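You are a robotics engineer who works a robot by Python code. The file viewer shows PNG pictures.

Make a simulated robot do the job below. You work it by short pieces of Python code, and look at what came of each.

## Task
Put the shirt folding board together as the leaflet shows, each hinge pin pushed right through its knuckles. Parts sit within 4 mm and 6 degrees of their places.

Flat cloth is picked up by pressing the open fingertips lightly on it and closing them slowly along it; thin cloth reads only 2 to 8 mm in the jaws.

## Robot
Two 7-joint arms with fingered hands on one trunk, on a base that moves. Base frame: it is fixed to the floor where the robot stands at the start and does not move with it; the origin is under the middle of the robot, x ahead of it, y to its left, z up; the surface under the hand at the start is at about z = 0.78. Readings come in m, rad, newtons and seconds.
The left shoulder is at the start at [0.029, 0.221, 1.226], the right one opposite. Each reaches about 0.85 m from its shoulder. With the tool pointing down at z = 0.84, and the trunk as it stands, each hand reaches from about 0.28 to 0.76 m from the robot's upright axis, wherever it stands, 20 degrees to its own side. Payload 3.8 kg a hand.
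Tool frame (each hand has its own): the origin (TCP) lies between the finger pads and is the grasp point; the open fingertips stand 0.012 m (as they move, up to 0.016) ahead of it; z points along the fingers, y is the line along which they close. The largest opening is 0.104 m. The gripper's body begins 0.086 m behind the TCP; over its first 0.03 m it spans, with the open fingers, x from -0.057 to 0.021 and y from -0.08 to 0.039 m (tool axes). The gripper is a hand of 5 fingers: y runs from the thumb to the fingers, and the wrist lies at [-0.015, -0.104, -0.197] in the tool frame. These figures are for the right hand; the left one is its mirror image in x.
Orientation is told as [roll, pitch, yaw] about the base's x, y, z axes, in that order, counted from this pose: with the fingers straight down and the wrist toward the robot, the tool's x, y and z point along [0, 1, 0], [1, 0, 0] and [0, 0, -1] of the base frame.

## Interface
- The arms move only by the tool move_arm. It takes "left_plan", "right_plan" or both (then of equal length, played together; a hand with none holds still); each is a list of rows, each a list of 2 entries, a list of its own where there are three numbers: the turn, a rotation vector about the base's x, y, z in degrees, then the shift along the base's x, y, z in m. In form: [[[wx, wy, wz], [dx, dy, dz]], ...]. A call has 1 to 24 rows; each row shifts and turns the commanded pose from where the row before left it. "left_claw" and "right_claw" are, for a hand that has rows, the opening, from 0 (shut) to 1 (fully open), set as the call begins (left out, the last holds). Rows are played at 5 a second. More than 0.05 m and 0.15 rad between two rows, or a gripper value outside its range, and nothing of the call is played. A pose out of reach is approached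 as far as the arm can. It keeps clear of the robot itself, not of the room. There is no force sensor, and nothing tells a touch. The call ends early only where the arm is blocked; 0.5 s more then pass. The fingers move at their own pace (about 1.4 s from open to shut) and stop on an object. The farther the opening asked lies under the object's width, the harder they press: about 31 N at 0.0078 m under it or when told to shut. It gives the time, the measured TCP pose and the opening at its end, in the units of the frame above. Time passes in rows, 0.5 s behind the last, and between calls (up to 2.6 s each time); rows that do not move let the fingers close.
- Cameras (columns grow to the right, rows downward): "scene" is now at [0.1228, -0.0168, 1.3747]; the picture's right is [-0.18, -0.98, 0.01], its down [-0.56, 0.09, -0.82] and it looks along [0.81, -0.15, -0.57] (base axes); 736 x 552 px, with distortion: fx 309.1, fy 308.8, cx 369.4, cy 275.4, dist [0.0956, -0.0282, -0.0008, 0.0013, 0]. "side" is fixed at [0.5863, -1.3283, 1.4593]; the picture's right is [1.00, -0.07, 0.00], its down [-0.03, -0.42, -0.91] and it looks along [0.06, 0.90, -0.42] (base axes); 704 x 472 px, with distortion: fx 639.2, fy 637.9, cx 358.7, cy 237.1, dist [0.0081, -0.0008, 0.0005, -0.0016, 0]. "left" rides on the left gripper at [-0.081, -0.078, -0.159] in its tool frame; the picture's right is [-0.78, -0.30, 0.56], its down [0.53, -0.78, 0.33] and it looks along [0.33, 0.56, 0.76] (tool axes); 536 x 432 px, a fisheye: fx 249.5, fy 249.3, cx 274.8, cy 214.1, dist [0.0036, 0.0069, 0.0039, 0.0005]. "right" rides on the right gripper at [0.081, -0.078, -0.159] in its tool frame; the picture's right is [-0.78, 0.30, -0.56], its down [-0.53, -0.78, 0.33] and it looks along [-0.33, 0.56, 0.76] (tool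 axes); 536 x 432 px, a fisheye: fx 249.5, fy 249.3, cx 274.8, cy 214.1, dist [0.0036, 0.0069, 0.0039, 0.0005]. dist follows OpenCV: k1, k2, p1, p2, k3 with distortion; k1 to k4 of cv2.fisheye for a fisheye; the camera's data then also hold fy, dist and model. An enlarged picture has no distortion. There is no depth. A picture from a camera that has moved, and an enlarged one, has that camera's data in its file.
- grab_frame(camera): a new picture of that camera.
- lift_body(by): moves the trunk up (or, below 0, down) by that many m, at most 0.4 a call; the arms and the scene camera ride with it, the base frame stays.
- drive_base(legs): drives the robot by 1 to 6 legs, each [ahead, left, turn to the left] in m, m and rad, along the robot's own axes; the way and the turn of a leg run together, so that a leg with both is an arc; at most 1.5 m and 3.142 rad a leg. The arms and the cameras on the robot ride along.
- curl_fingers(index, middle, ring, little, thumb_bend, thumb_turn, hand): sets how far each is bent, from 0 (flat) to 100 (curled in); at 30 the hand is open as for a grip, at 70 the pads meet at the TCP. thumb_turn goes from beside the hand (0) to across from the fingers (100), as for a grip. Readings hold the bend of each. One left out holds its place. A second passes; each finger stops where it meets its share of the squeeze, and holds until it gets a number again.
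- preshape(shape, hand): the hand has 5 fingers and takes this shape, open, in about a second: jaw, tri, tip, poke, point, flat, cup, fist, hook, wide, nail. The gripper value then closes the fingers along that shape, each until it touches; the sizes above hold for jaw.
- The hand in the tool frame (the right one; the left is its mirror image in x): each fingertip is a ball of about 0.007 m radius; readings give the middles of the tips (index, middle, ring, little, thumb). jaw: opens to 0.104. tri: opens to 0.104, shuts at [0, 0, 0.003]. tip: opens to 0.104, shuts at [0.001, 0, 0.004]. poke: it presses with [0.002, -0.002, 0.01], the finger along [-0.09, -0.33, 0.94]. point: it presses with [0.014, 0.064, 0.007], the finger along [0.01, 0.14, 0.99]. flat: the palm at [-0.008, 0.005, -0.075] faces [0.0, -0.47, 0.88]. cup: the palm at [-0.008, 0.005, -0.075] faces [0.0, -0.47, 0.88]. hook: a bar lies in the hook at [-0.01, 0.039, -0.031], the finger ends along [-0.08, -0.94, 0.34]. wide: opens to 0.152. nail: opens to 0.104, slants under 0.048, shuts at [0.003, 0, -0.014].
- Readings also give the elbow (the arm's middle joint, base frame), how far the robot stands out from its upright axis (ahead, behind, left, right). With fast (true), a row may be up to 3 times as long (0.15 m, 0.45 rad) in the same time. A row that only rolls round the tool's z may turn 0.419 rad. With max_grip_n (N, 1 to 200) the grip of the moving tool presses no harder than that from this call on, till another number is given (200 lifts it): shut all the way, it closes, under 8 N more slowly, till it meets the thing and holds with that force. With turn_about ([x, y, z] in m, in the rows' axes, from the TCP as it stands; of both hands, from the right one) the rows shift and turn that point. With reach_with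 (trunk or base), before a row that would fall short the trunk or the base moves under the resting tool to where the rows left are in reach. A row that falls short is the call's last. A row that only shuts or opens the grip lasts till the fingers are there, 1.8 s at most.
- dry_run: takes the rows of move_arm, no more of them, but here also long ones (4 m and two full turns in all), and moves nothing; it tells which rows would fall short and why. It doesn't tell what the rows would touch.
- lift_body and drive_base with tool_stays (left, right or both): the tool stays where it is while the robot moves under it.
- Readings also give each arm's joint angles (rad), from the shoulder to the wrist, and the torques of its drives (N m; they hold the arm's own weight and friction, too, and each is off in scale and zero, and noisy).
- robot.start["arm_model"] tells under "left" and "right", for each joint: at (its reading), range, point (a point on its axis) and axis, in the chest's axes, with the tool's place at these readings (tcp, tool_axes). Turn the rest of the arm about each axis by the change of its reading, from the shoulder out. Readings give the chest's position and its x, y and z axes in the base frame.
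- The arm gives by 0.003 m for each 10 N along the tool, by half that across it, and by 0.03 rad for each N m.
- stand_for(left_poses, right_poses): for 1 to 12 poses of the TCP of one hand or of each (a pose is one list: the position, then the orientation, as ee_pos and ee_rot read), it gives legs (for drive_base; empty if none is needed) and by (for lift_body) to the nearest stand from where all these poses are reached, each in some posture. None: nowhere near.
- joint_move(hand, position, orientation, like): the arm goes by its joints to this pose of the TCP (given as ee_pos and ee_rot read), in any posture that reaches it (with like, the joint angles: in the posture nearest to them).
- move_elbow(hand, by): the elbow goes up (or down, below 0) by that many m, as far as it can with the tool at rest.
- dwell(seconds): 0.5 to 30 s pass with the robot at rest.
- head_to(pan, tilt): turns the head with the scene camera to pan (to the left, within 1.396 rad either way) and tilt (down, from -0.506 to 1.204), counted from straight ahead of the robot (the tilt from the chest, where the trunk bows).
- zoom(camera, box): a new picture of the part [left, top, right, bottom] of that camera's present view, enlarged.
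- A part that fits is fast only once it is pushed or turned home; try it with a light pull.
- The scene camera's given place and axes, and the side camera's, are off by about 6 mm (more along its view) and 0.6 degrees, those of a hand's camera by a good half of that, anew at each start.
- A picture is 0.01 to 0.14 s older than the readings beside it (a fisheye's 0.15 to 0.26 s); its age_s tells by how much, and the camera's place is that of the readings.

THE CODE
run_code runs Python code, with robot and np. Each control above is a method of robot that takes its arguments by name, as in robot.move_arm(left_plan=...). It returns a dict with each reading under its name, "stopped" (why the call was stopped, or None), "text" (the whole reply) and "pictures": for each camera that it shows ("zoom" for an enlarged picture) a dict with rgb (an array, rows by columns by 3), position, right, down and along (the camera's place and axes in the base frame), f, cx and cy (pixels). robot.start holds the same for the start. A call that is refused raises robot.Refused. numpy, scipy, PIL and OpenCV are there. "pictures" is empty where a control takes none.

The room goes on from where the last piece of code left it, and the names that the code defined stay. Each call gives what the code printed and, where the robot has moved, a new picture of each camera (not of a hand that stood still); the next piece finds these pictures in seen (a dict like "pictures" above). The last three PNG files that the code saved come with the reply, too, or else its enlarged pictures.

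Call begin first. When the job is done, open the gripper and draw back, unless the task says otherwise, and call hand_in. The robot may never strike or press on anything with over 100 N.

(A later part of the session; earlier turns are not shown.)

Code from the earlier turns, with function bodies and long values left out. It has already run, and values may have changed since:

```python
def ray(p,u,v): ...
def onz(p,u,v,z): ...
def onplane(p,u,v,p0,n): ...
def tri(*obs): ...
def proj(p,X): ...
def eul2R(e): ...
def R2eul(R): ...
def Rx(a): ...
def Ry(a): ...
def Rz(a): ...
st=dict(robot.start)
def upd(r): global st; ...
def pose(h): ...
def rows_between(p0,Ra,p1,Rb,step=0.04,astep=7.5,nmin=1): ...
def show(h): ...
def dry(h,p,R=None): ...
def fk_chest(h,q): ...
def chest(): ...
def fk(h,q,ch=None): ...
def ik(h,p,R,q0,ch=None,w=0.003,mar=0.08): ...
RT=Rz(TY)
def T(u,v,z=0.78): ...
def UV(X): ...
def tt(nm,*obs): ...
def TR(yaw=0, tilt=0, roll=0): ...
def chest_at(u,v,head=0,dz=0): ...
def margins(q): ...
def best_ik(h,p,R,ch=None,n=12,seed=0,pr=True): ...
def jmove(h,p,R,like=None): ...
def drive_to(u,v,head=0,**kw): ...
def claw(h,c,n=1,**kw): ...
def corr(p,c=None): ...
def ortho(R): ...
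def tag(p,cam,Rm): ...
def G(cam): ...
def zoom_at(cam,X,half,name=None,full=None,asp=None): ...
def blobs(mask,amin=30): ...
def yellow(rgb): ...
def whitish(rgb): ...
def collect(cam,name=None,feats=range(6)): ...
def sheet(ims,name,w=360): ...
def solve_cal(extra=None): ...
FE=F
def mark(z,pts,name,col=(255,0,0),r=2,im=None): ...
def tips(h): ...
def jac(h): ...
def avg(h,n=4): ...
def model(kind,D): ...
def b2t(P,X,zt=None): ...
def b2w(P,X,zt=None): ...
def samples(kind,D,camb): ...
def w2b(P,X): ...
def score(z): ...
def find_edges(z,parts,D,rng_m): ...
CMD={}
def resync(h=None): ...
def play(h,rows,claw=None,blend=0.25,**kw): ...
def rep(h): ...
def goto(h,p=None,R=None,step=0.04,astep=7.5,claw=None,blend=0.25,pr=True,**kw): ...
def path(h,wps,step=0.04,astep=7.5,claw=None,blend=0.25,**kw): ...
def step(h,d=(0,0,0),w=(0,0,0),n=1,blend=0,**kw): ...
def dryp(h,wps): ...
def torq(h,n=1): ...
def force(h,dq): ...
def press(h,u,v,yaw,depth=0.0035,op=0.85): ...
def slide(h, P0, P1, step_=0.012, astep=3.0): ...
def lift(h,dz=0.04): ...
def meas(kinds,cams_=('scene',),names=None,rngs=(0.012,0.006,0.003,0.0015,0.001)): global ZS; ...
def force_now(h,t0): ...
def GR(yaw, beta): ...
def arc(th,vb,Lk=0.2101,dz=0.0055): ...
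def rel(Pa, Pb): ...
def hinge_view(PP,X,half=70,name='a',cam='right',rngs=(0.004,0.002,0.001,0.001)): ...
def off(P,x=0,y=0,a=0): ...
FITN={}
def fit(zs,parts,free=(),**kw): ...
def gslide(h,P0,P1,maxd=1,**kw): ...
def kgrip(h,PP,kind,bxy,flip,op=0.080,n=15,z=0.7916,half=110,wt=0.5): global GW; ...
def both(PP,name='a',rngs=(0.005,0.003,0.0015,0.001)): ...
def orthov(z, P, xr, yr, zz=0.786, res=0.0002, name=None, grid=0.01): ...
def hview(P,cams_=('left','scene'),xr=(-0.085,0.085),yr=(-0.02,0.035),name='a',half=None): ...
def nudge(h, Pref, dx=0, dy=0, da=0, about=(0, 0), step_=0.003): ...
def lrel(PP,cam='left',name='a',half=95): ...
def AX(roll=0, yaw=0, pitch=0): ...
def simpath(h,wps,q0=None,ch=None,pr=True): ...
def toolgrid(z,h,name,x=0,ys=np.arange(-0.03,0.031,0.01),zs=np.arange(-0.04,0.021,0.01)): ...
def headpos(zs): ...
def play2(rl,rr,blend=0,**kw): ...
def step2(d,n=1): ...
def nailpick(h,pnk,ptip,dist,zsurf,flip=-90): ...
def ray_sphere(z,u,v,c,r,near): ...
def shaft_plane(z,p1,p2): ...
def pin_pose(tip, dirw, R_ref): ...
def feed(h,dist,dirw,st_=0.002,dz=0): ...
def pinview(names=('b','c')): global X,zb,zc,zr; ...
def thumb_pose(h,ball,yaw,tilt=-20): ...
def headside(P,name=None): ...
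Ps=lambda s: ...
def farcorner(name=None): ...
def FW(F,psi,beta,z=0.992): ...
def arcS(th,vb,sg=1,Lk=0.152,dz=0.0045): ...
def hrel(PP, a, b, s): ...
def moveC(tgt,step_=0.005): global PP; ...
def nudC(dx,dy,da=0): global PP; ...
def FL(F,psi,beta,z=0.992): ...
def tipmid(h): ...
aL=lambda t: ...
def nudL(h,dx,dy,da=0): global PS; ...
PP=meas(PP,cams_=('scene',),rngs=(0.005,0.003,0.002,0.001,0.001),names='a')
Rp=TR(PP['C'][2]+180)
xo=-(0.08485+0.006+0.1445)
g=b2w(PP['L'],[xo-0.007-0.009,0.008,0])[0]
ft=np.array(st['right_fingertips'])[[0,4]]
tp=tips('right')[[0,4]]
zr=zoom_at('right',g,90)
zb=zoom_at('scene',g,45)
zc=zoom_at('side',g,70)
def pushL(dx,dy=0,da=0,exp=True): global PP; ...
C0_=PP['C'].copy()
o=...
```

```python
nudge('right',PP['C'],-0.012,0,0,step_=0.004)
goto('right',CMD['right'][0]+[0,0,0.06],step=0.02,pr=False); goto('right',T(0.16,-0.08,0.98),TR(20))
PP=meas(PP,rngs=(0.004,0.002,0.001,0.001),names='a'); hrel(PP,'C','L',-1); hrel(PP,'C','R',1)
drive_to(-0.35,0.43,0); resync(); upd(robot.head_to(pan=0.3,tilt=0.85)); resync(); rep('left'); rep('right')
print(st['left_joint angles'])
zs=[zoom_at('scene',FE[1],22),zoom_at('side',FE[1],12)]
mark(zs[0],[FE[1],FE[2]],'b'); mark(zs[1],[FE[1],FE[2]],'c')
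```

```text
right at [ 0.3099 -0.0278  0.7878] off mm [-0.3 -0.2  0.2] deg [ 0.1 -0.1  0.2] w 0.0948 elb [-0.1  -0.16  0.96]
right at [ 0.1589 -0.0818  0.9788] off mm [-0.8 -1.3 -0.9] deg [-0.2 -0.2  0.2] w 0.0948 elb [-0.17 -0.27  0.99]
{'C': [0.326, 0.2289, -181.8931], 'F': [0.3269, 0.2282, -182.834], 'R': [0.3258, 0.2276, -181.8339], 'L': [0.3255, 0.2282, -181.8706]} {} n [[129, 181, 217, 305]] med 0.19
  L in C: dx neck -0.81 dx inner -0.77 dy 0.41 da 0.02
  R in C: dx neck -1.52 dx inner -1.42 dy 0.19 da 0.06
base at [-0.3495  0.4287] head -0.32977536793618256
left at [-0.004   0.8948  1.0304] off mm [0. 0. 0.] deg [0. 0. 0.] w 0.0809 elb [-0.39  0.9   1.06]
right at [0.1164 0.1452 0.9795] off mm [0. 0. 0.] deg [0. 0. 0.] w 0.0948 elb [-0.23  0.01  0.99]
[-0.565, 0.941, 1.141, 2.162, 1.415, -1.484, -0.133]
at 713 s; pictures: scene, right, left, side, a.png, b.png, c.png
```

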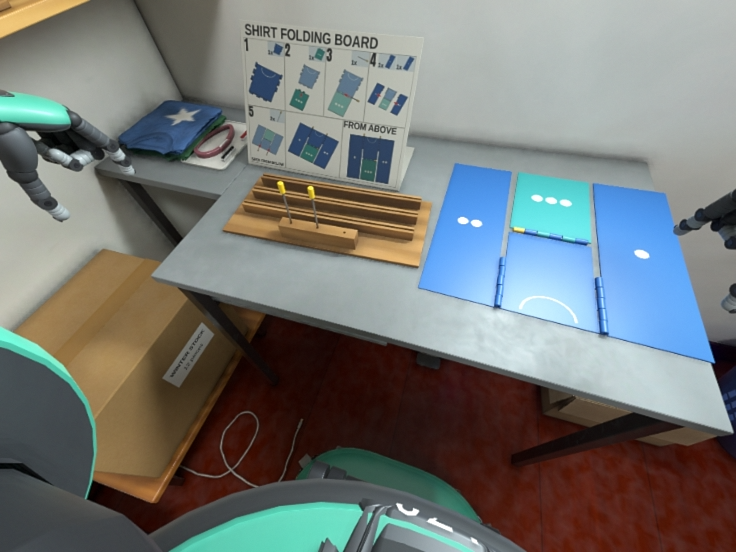

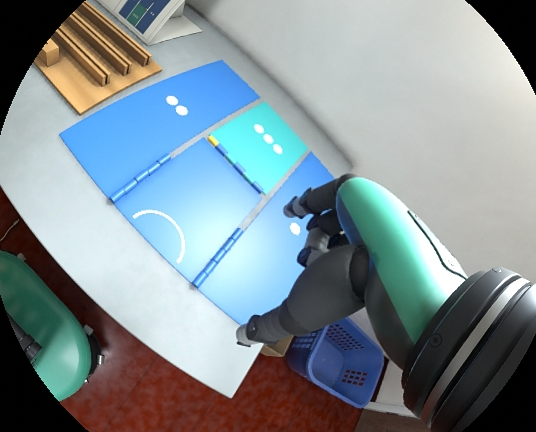

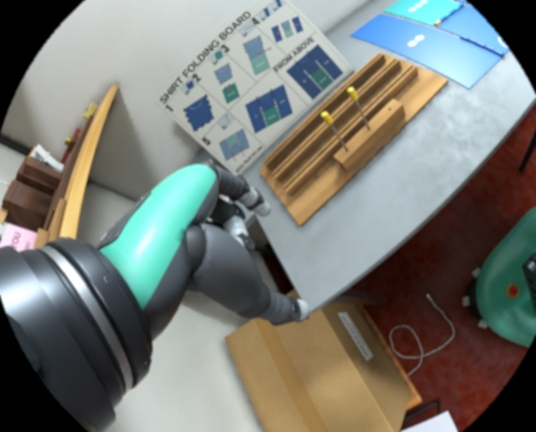

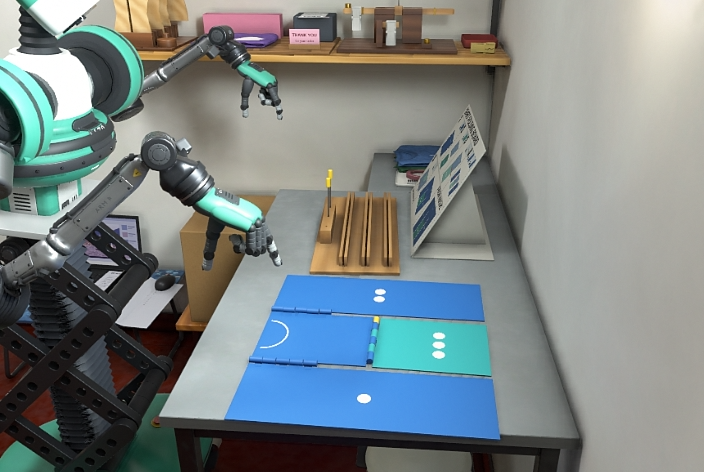

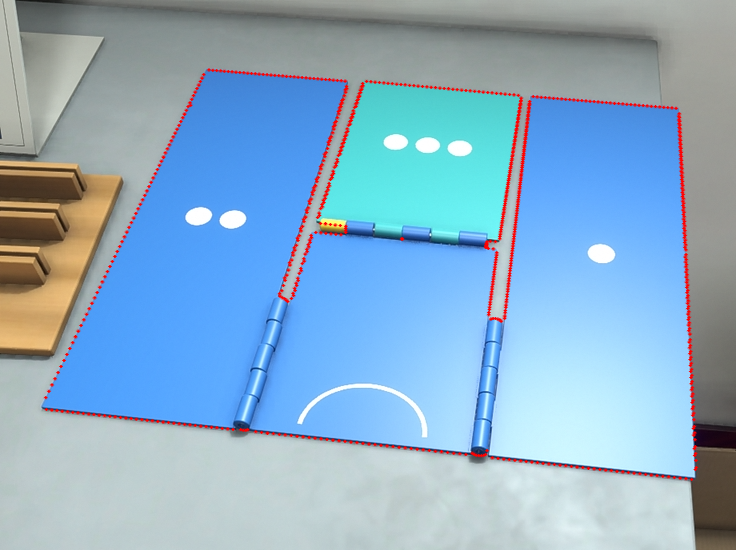

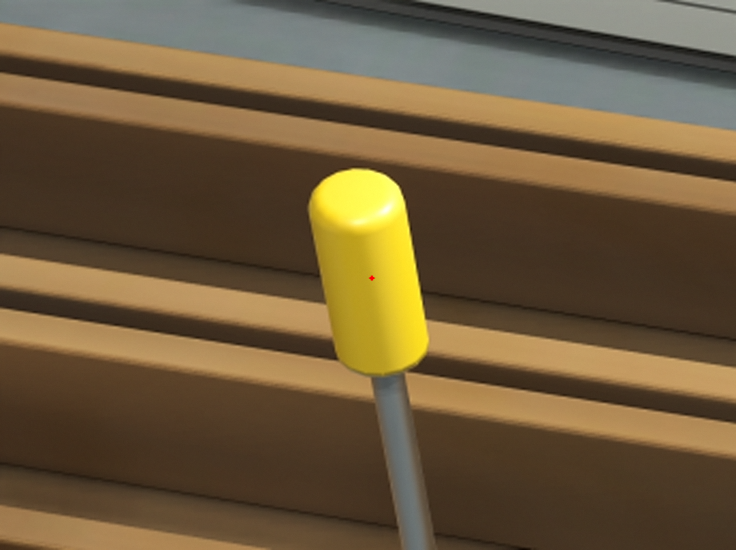

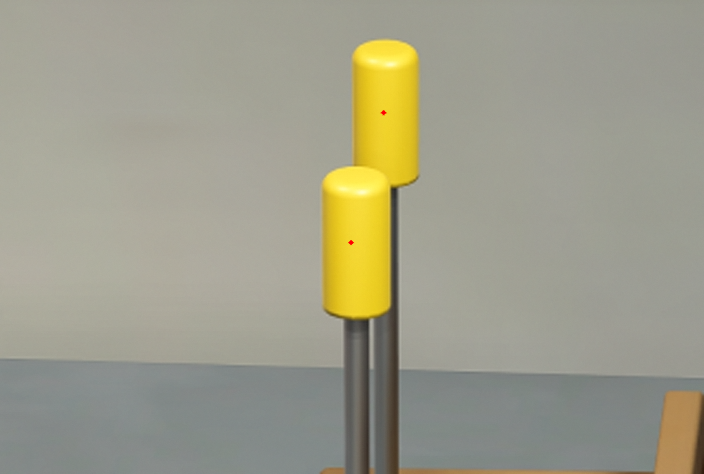

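```python
Rh=TR(-10); HP=(FE[1]+T(0.1902,0.7010,0.9160))/2
ph=HP+[0,0,0.09]-RT[:,0]*0.05
q,e,a=ik('left',ph,Rh,np.array([0.7,0.7,-0.7,1.9,0.6,-1.6,0.5]),w=0.003); print(q.round(2),e,a,UV(fk('left',q)[2][3]).round(2))
goto('left',T(0.05,0.76,1.04),TR(-10))
jmove('left',ph,Rh,like=q); resync(); print(st['left_joint angles'])
goto('left',HP+[0,0,0.04],Rh,claw=0.030/0.104); claw('left',0.030/0.104); upd(robot.dwell(seconds=0.5))
print(np.array(st['left_fingertips'])[[0,4]]); tp=tips('left')[[0,4]]
zb=zoom_at('scene',HP+[0,0,0.02],35); mark(zb,tp,'a',col=(0,255,0),im=mark(zb,[HP],None))
zl=zoom_at('left',HP+[0,0,0.02],60); mark(zl,tp,'b',col=(0,255,0),im=mark(zl,[HP],None))
zc=zoom_at('side',HP+[0,0,0.02],25); mark(zc,tp,'c',col=(0,255,0),im=mark(zc,[HP],None))
```

```text
[ 0.53  0.93 -0.17  2.11  0.92 -1.54  0.39] 4.44098406228976e-05 0.00026109920345589394 [-0.2   0.88  1.04]
left at [0.0504 0.7588 1.0396] off mm [ 0.3 -0.9 -0.3] deg [-0.1  0.1 -0.1] w 0.0809 elb [-0.33  0.93  1.12]
left pos [0.5697 0.1484 1.006 ] rot [ -0.2   0.1 -18.2] w 0.0809 q [0.532, 0.935, -0.162, 2.112, 0.927, -1.538, 0.391] elb [0.2523, 0.3755, 1.0403]
[0.532, 0.935, -0.162, 2.112, 0.927, -1.538, 0.391]
left at [0.1889 0.6987 0.9542] off mm [-0.7 -1.6 -1.2] deg [ 0.4  0.  -0. ] w 0.0402 elb [-0.19  0.86  1.02]
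left width 0.0296 bend [59.0, 93.0, 95.0, 96.0, 58.0, 100.0] t 718.9
[[-0.0011  0.0224  0.0037]
 [ 0.0003 -0.0225  0.0029]]
at 719 s; pictures: scene, left, side, a.png, b.png, c.png
```

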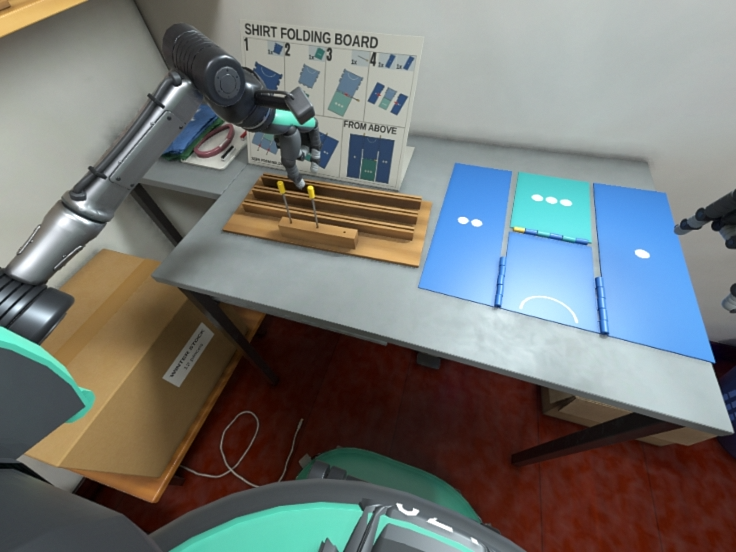

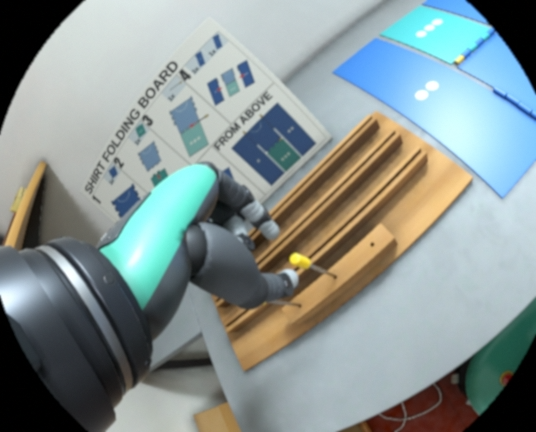

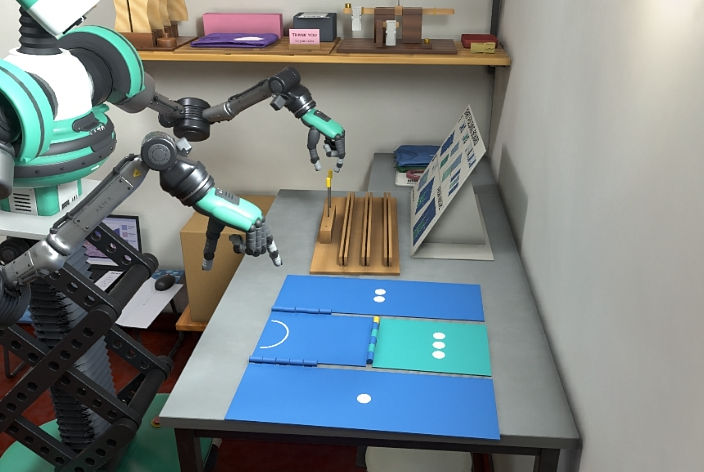

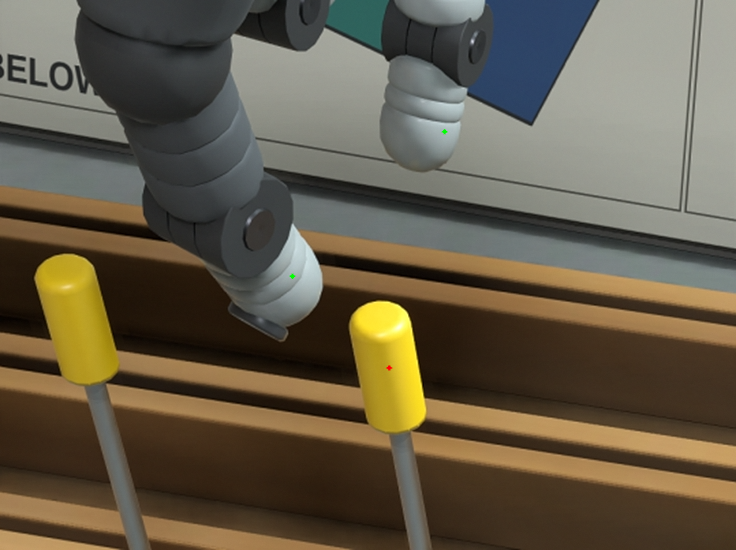

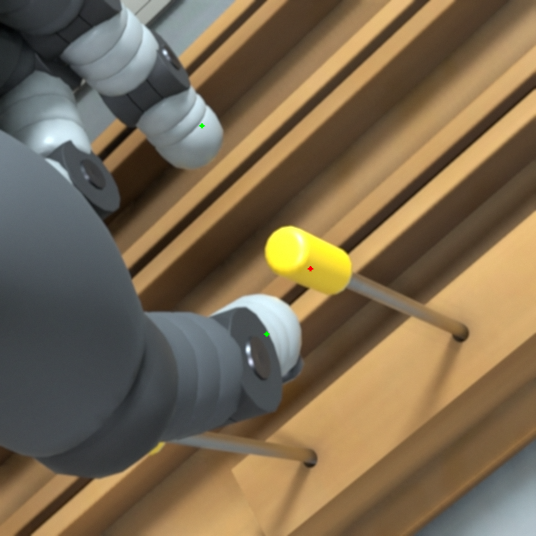

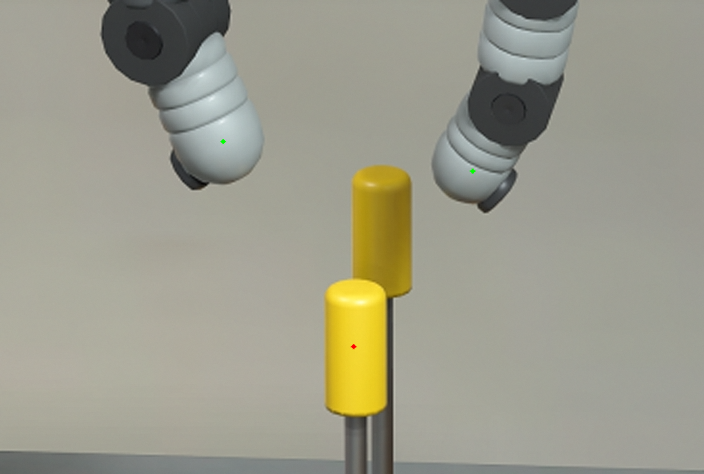

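```python
bi=tt('index',(zb,420,131),(zc,471,165)); bt=tt('thumb',(zb,281,284),(zc,218,138)); hd=tt('head',(zb,388,367),(zc,356,347))
p,R=pose('left'); BI=(bi-p)@R; BT=(bt-p)@R; print(BI,BT,'head in tool',(hd-p)@R)
print('left cam rays: ',[ ((onplane(zl,u,v,X,R[:,2])-p)@R).round(4) for (u,v,X) in [(192,139,bi),(308,260,hd)]])
```

```text
index [0.211  0.6972 0.9508] [0.0001, 0.0001]
thumb [0.1664 0.7037 0.9516] [0.0005, 0.0005]
head [0.1902 0.7012 0.9155] [0.0, 0.0]
[0.003  0.0211 0.0041] [ 0.0017 -0.024   0.0034] head in tool [ 0.0032 -0.0001  0.0394]
left cam rays:  [array([0.0021, 0.0212, 0.0041]), array([0.0026, 0.0015, 0.0394])]
at 719 s; pictures: none, as the robot has not moved
```

```python
mid=(BI+BT)/2; mid[0]=0.0023
tg=hd-Rh@mid
goto('left',CMD['left'][0]+(tg+[0,0,0.012]-pose('left')[0]),Rh,step=0.008,blend=0)
goto('left',CMD['left'][0]+(tg-pose('left')[0]),Rh,step=0.004,blend=0)
claw('left',0.020/0.104,max_grip_n=6); claw('left',0.020/0.104); upd(robot.dwell(seconds=0.5))
print(((pose('left')[0]-tg)@RT*1000).round(1), np.array(st['left_fingertips'])[[0,4]].ravel())
p,R=pose('left'); tp=tips('left')[[0,4]]+R@np.array([0.0027,-0.0013,0.0003])
zb=zoom_at('scene',hd,25); mark(zb,tp,'a',col=(0,255,0),im=mark(zb,[hd],None))
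zl=zoom_at('left',hd,45); mark(zl,tp,'b',col=(0,255,0),im=mark(zl,[hd],None))
zc=zoom_at('side',hd,18); mark(zc,tp,'c',col=(0,255,0),im=mark(zc,[hd],None))
```

```text
left at [0.1912 0.7017 0.9319] off mm [0.1 0.5 0.2] deg [ 0.3 -0.   0.1] w 0.0306 elb [-0.19  0.86  1.02]
left at [0.1913 0.6981 0.9196] off mm [ 0.1 -0.2  0.5] deg [ 0.3 -0.   0.1] w 0.0306 elb [-0.19  0.85  1.01]
left width 0.0204 bend [64.0, 93.0, 95.0, 96.0, 62.0, 100.0] t 722.7
left width 0.0204 bend [62.0, 93.0, 95.0, 96.0, 62.0, 100.0] t 723.3
[ 0.  -0.8  0.7] [-0.0002  0.0174  0.0048  0.0001 -0.0175  0.0027]
at 724 s; pictures: scene, left, side, a.png, b.png, c.png
```

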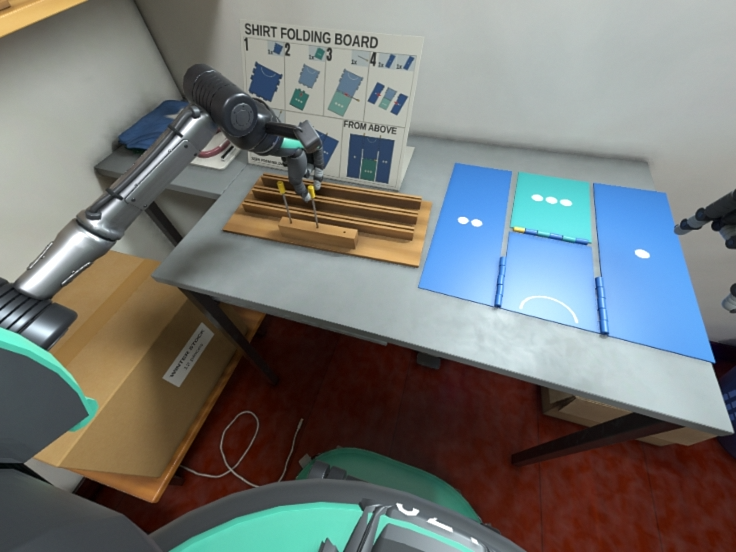

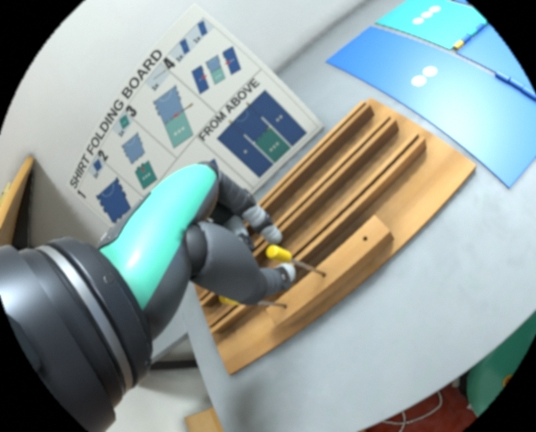

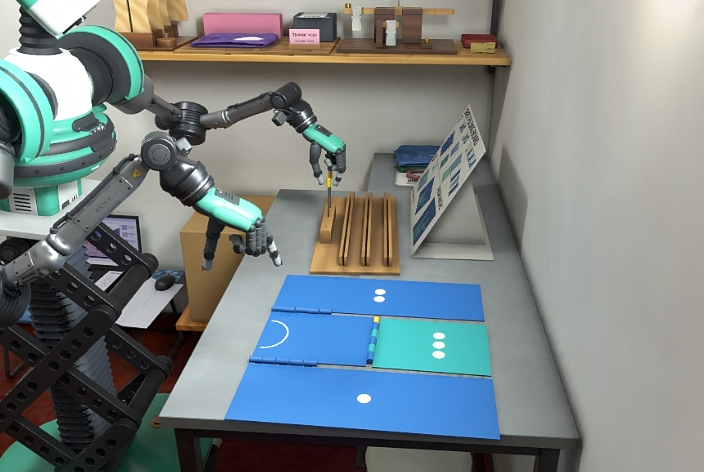

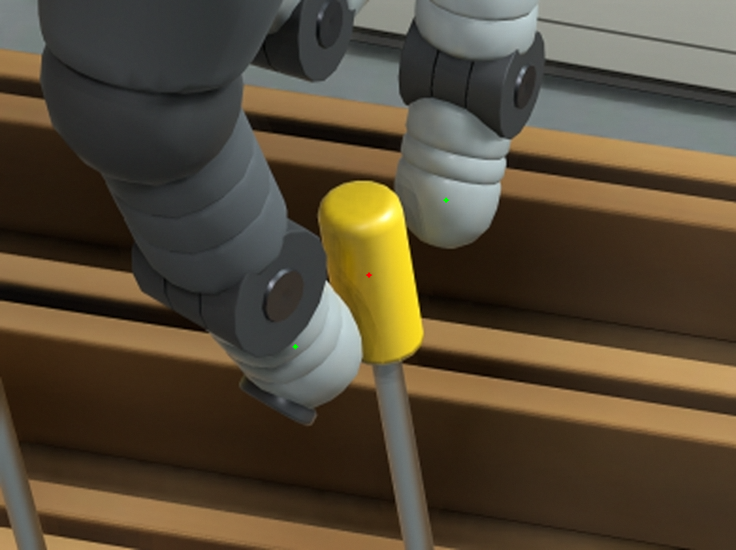

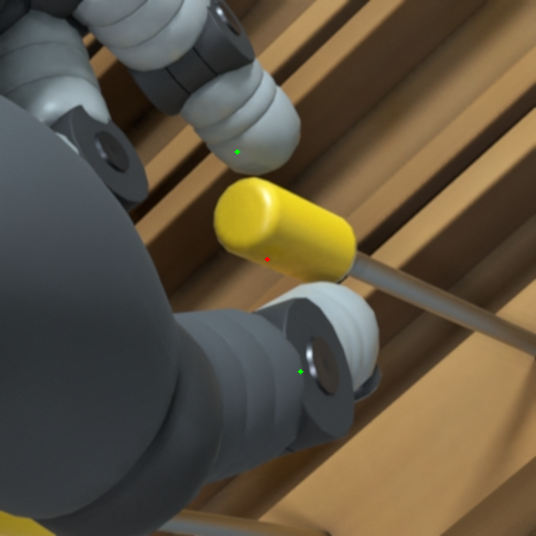

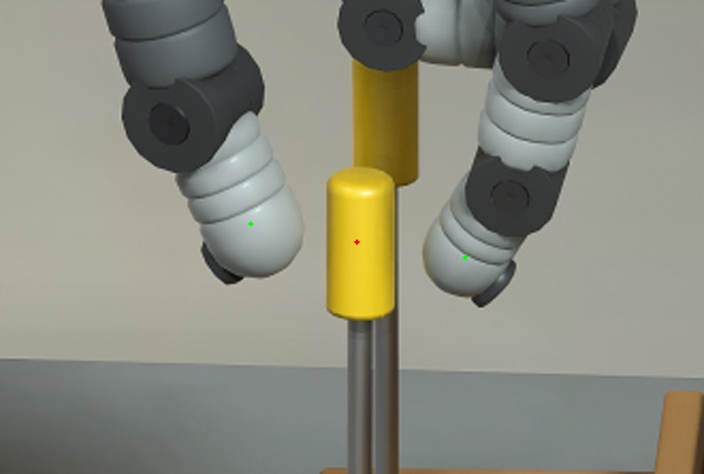

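```python
claw('left',0.0,max_grip_n=8); claw('left',0.0); GW=st['left_gripper_width']
step('left',(0,0,0.015),n=3); upd(robot.dwell(seconds=0.5))
def inhand(h='left',names=(None,None)):
    global zb,zc
    p,R=pose(h); zb=zoom_at('scene',p,25,names[0]); zc=zoom_at('side',p,18,names[1]); return p,R
inhand(); zl=zoom_at('left',pose('left')[0],45,'a')
upd(robot.dwell(seconds=4)); print(st['left_gripper_width'])
inhand(names=(None,'c')); zl=zoom_at('left',pose('left')[0],45,'b')
```

```text
left width 0.0069 bend [67.0, 96.0, 98.0, 99.0, 67.0, 100.0] t 725.3
left width 0.0075 bend [67.0, 99.0, 100.0, 100.0, 67.0, 100.0] t 725.8
0.0069
at 731 s; pictures: scene, left, side, a.png, c.png, b.png
```

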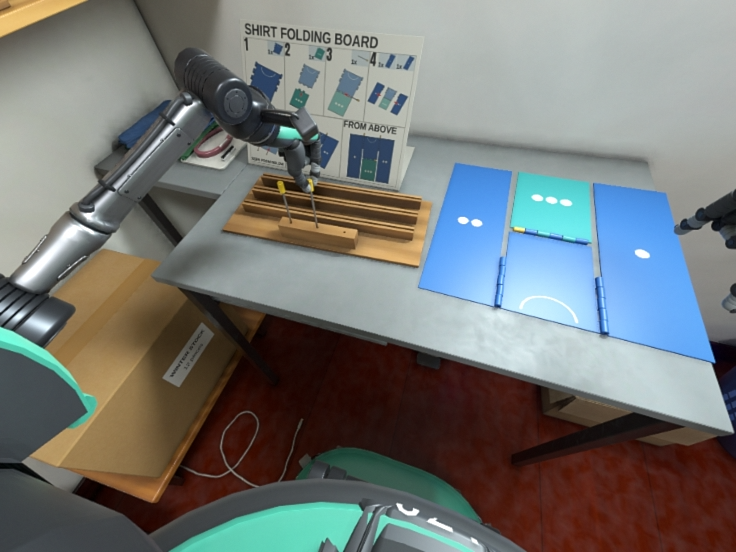

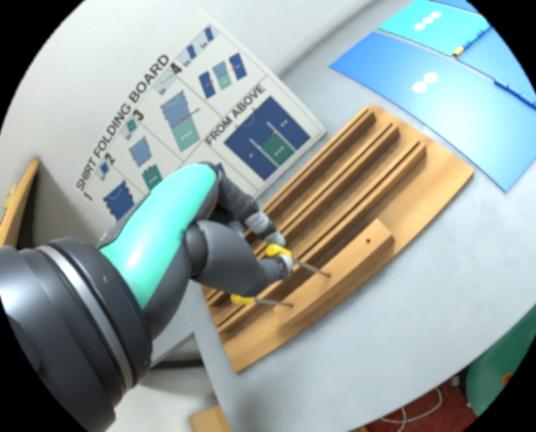

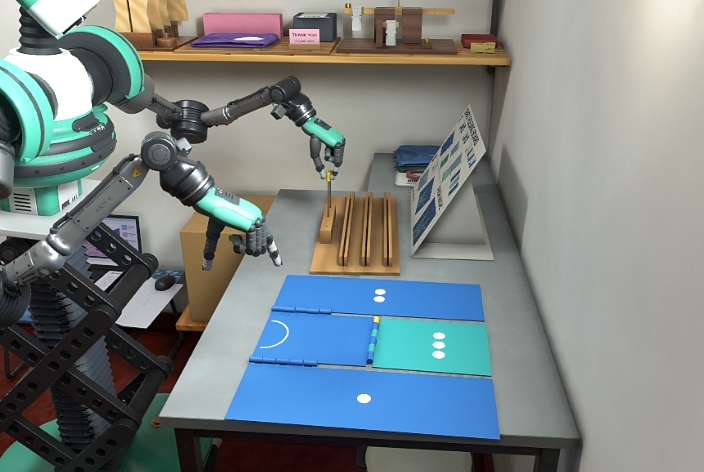

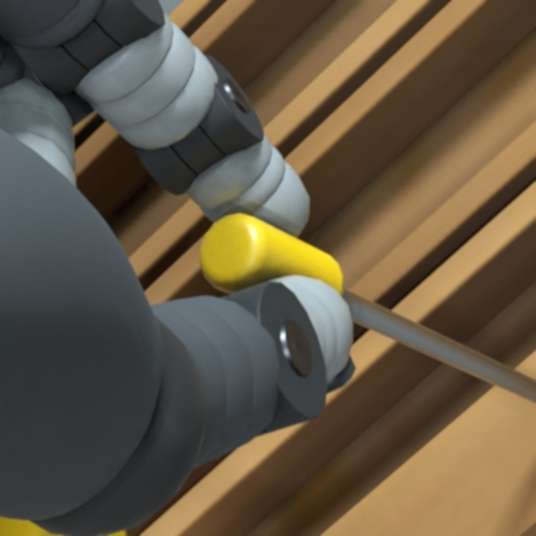

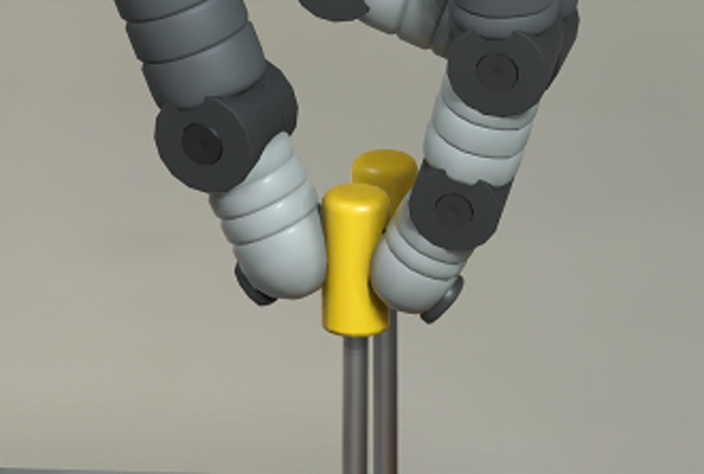

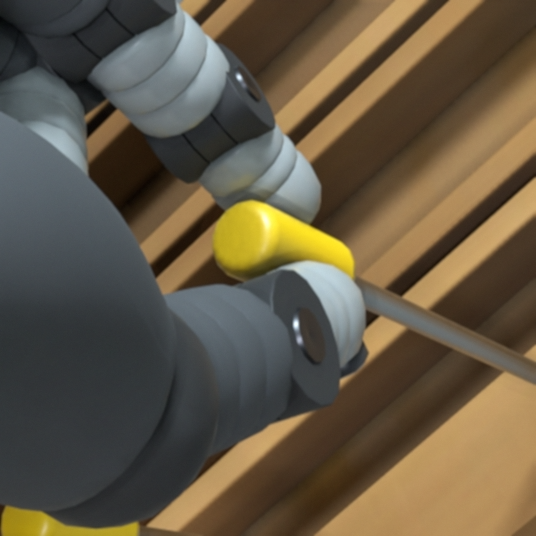

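```python
step('left',(0,0,0.034),n=6); upd(robot.dwell(seconds=0.5)); print(st['left_gripper_width'])
p=UV(CMD['left'][0])
path('left',[(T(p[0]-0.015,p[1],p[2]),Rh)],step=0.006,blend=0)
path('left',[(T(0.12,0.68,p[2]),Rh),(T(0.085,0.64,0.935),Rh),(T(0.075,0.575,0.925),TR(0))],step=0.012,astep=3,blend=0)
upd(robot.dwell(seconds=0.5))
X=pose('left')[0]-[0,0,0.065]
zb=zoom_at('scene',X,55,'a'); zc=zoom_at('side',X,60,'b'); zl=zoom_at('left',X,80,'c')
```

```text
0.0069
left at [0.1758 0.699  0.9694] off mm [-0.4  0.8  1.3] deg [ 0.3 -0.1  0.1] w 0.0068 elb [-0.19  0.86  1.02]
left at [0.076  0.574  0.9266] off mm [ 1.  -1.   1.6] deg [ 0.2 -0.3  0.1] w 0.0069 elb [-0.21  0.83  0.97]
at 739 s; pictures: scene, left, side, a.png, b.png, c.png
```

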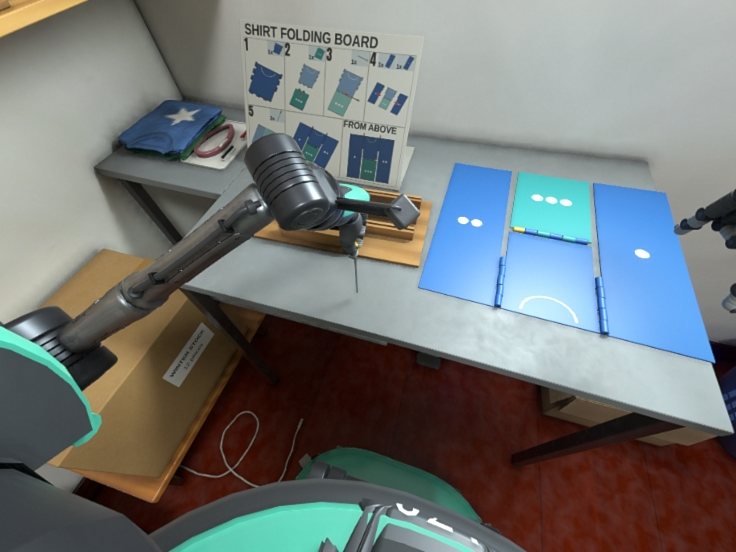

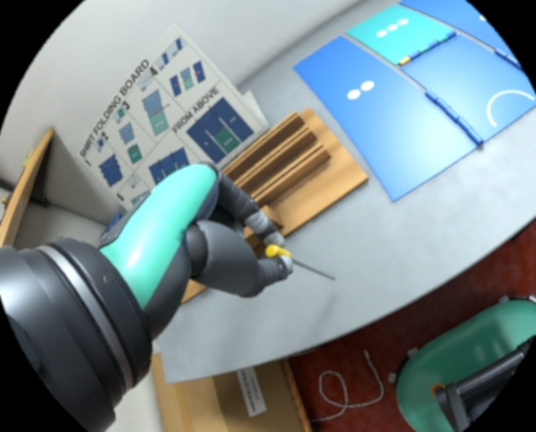

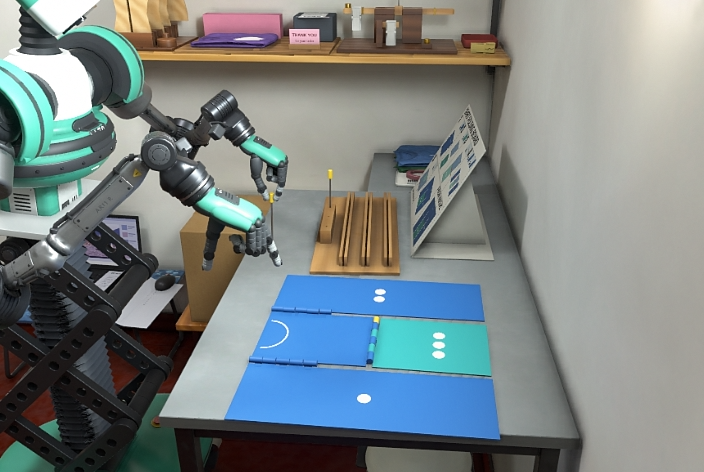

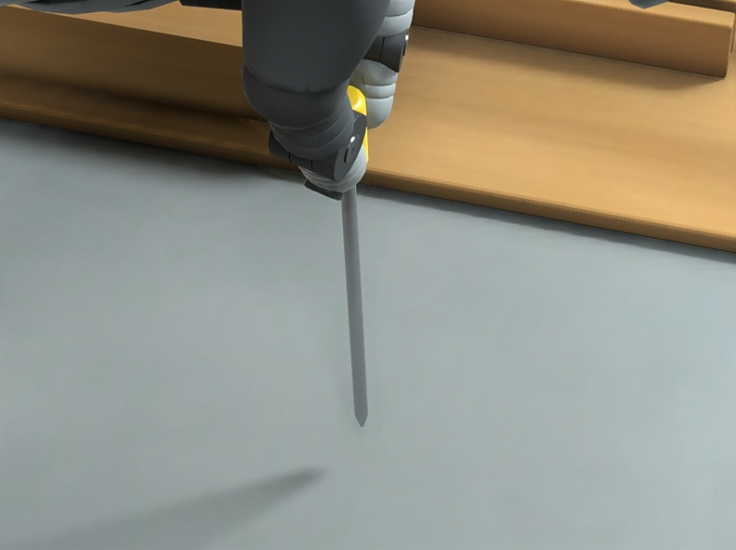

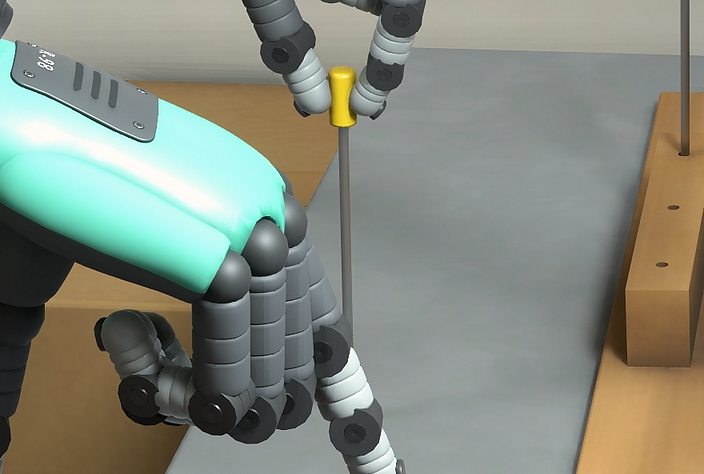

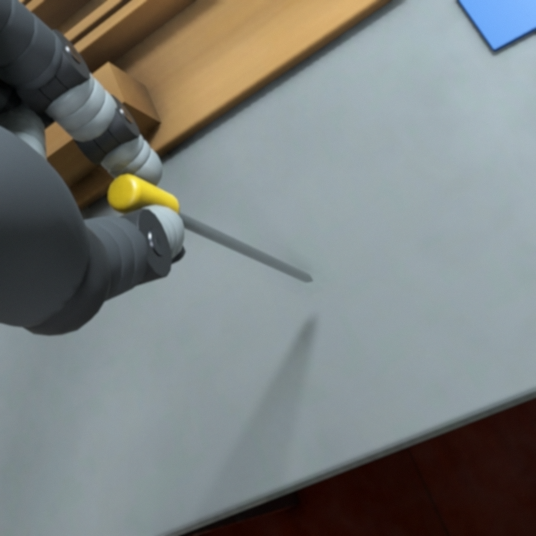

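```python
goto('right',T(0.0,-0.02,0.96),TR(10))
goto('left',T(0.075,0.555,0.918),GR(0,-22),step=0.006,astep=3,blend=0); upd(robot.dwell(seconds=1))
X=pose('left')[0]-[0,0,0.06]+RT[:,1]*0.02
zb=zoom_at('scene',X,55,'a'); zc=zoom_at('side',X,60,'b')
```

```text
right at [-0.0005 -0.0214  0.9591] off mm [-0.4 -1.  -0.7] deg [ 0.  -0.   0.2] w 0.0948 elb [-0.36  0.02  0.97]
left at [0.0759 0.5548 0.9175] off mm [ 0.9 -0.2 -0.5] deg [ 0.2 -0.3  0.1] w 0.0074 elb [-0.15  0.77  0.98]
at 744 s; pictures: scene, right, left, side, a.png, b.png
```

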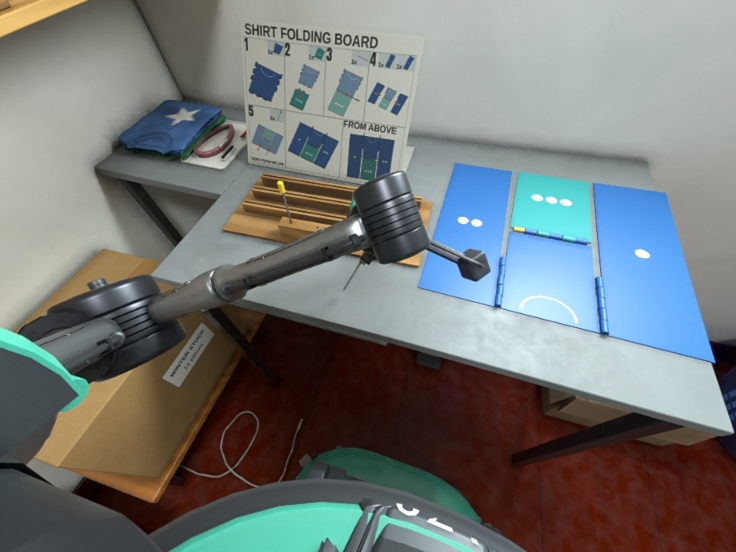

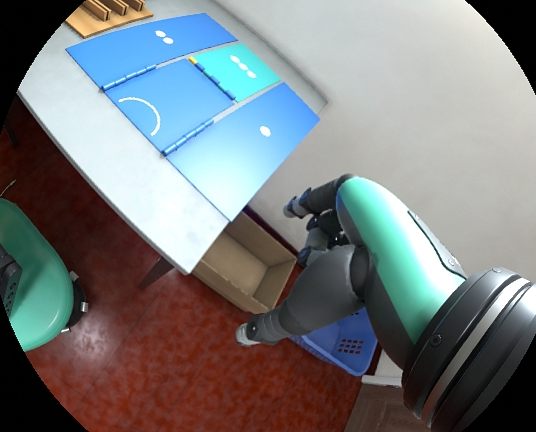

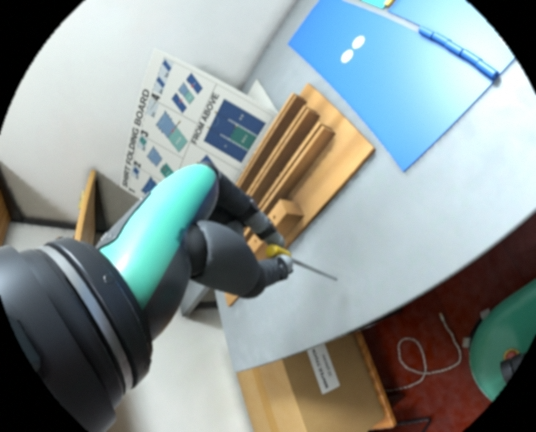

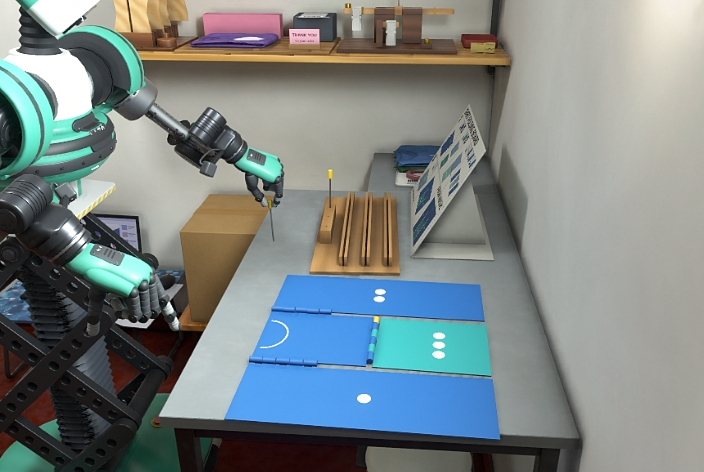

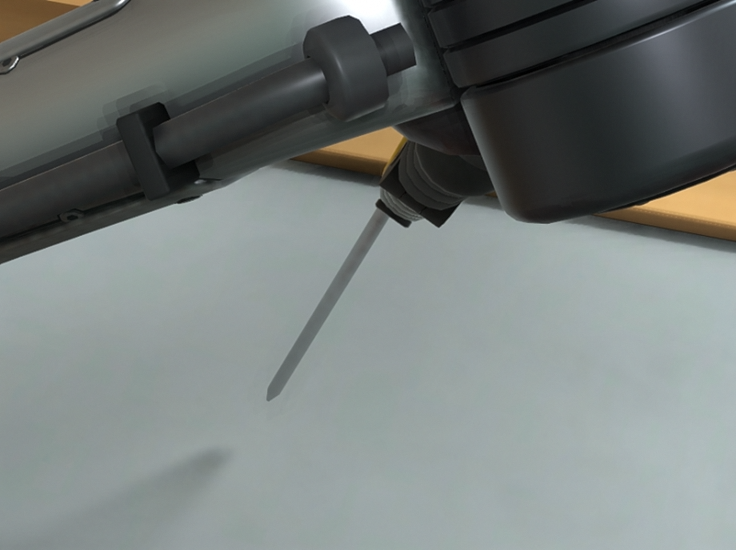

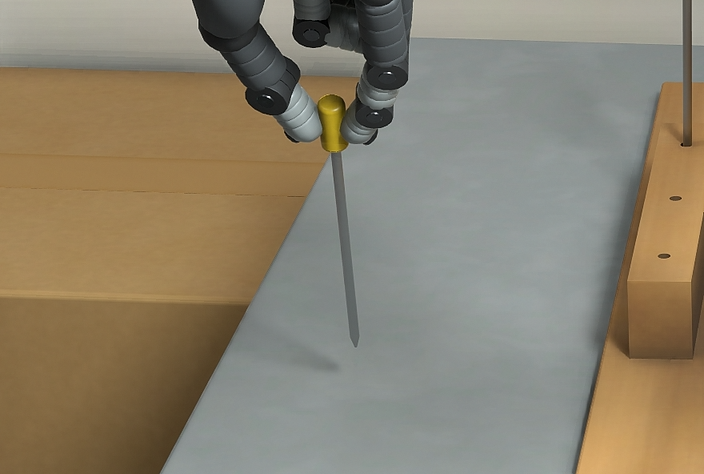

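```python
ptip=tt('tip',(zb,268,401),(zc,356,347)); p,R=pose('left'); BM=np.array([0.0025,-0.0013,0.004]); pm=p+R@BM
d=(ptip-pm)@RT; Lp=np.linalg.norm(d); th0=np.degrees(np.arctan2(d[1],-d[2])); print(Lp,th0,d)
tu=UV(ptip); offs=CMD['left'][0]-p
def pinarc(th,beta,dz=0.0005):
    R=GR(0,beta); t=np.radians(th); c=T(UV(pm)[0],tu[1]-Lp*np.sin(t),0.78+dz+Lp*np.cos(t)); return c-R@BM,R
goto('left',*pinarc(th0,-22),step=0.003,blend=0)
path('left',[pinarc(t,-22+22*(t-th0)/(80-th0)) for t in np.linspace(th0+2,52,12)],step=0.008,blend=0)
upd(robot.dwell(seconds=0.5)); X=(pose('left')[0]+T(tu[0],tu[1],0.78))/2
zb=zoom_at('scene',X,60,'a'); zc=zoom_at('side',X,50,'b'); zl=zoom_at('left',pose('left')[0],45,'c')
```

```text
tip [0.0679 0.6063 0.7947] [0.0, 0.0]
0.1291391426972283 21.56980438613127 [-0.0065  0.0474 -0.1199]
left at [0.0743 0.5568 0.9036] off mm [-1.5  1.8  0.2] deg [ 0.2 -0.3  0.1] w 0.0073 elb [-0.15  0.78  0.97]
left at [0.0755 0.502  0.8643] off mm [-0.3  0.6  0.8] deg [0.3 0.2 0.1] w 0.0055 elb [-0.17  0.76  0.95]
at 749 s; pictures: scene, left, side, a.png, b.png, c.png
```

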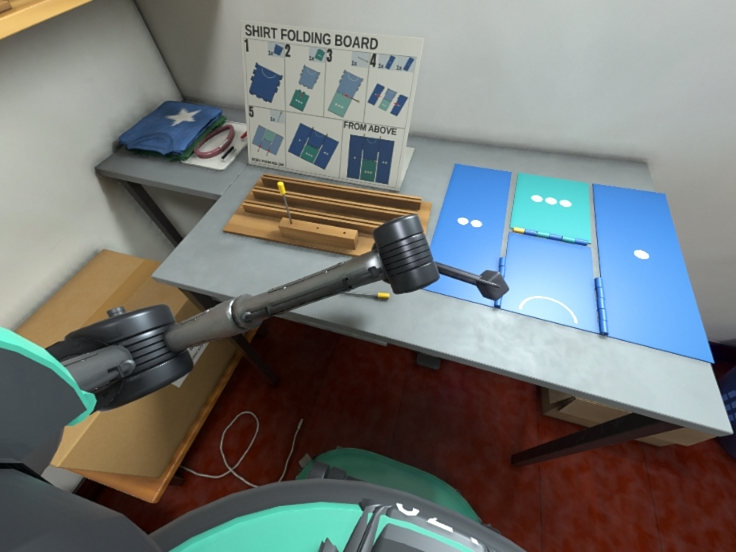

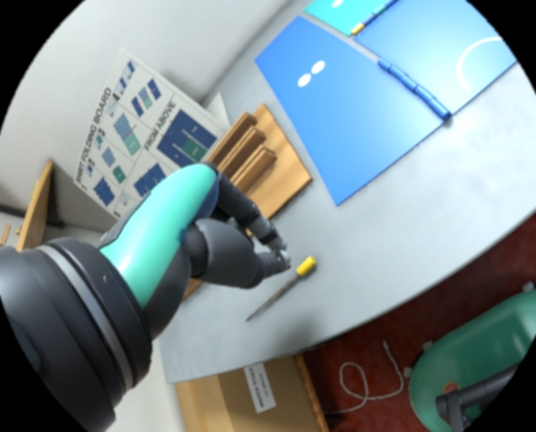

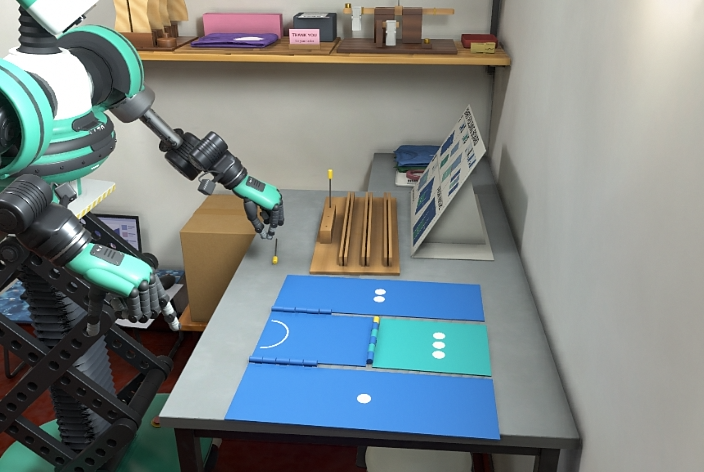

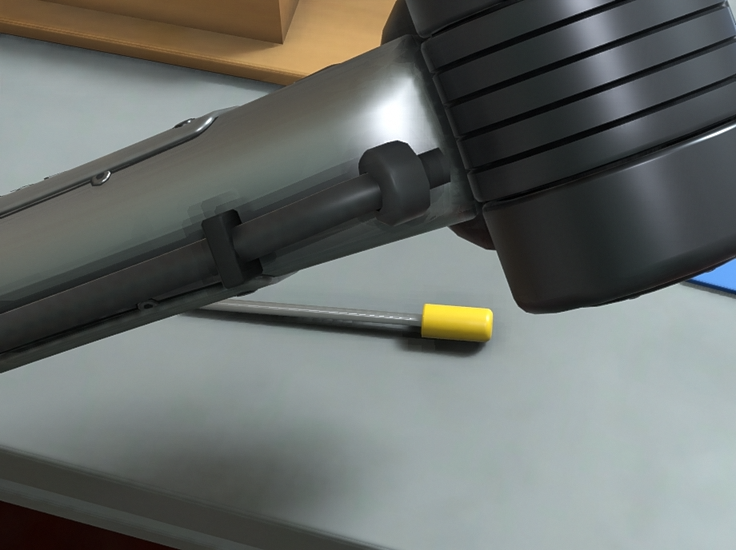

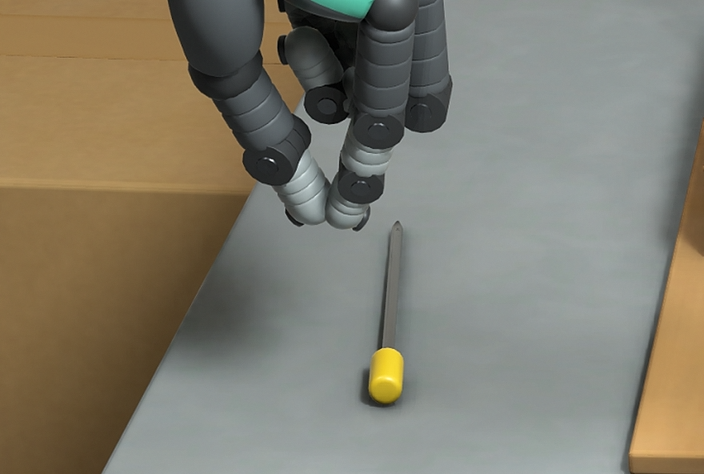

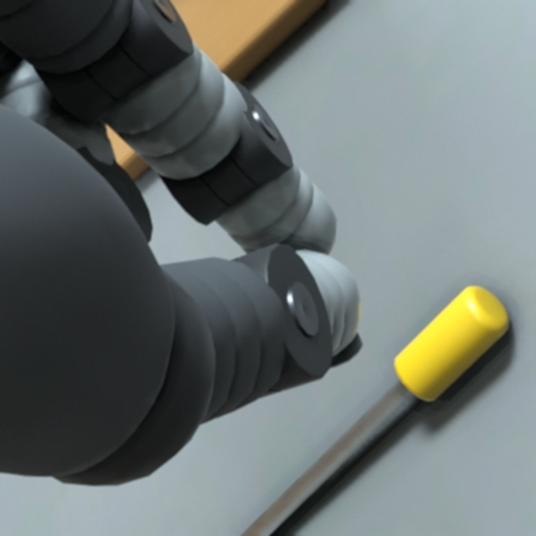

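```python
goto('left',T(0.10,0.62,0.93),TR(-5),claw=0.2,max_grip_n=5)
upd(robot.preshape(shape='nail',hand='left')); resync(); claw('left',0.015/0.104); claw('left',0.015/0.104)
X=T(0.09,0.54,0.783)
zb=zoom_at('scene',X,45,'a'); zc=zoom_at('side',X,28,'b'); zl=zoom_at('left',X,80,'c')
```

```text
left at [0.0983 0.6199 0.9331] off mm [-1.3 -0.1  2.3] deg [-0.  0.  0.] w 0.0197 elb [-0.22  0.87  1.01]
left width 0.0158 bend [73.0, 93.0, 95.0, 96.0, 50.0, 100.0] t 753.7
left width 0.0156 bend [73.0, 93.0, 95.0, 96.0, 50.0, 100.0] t 754.0
at 754 s; pictures: scene, left, side, a.png, b.png, c.png
```

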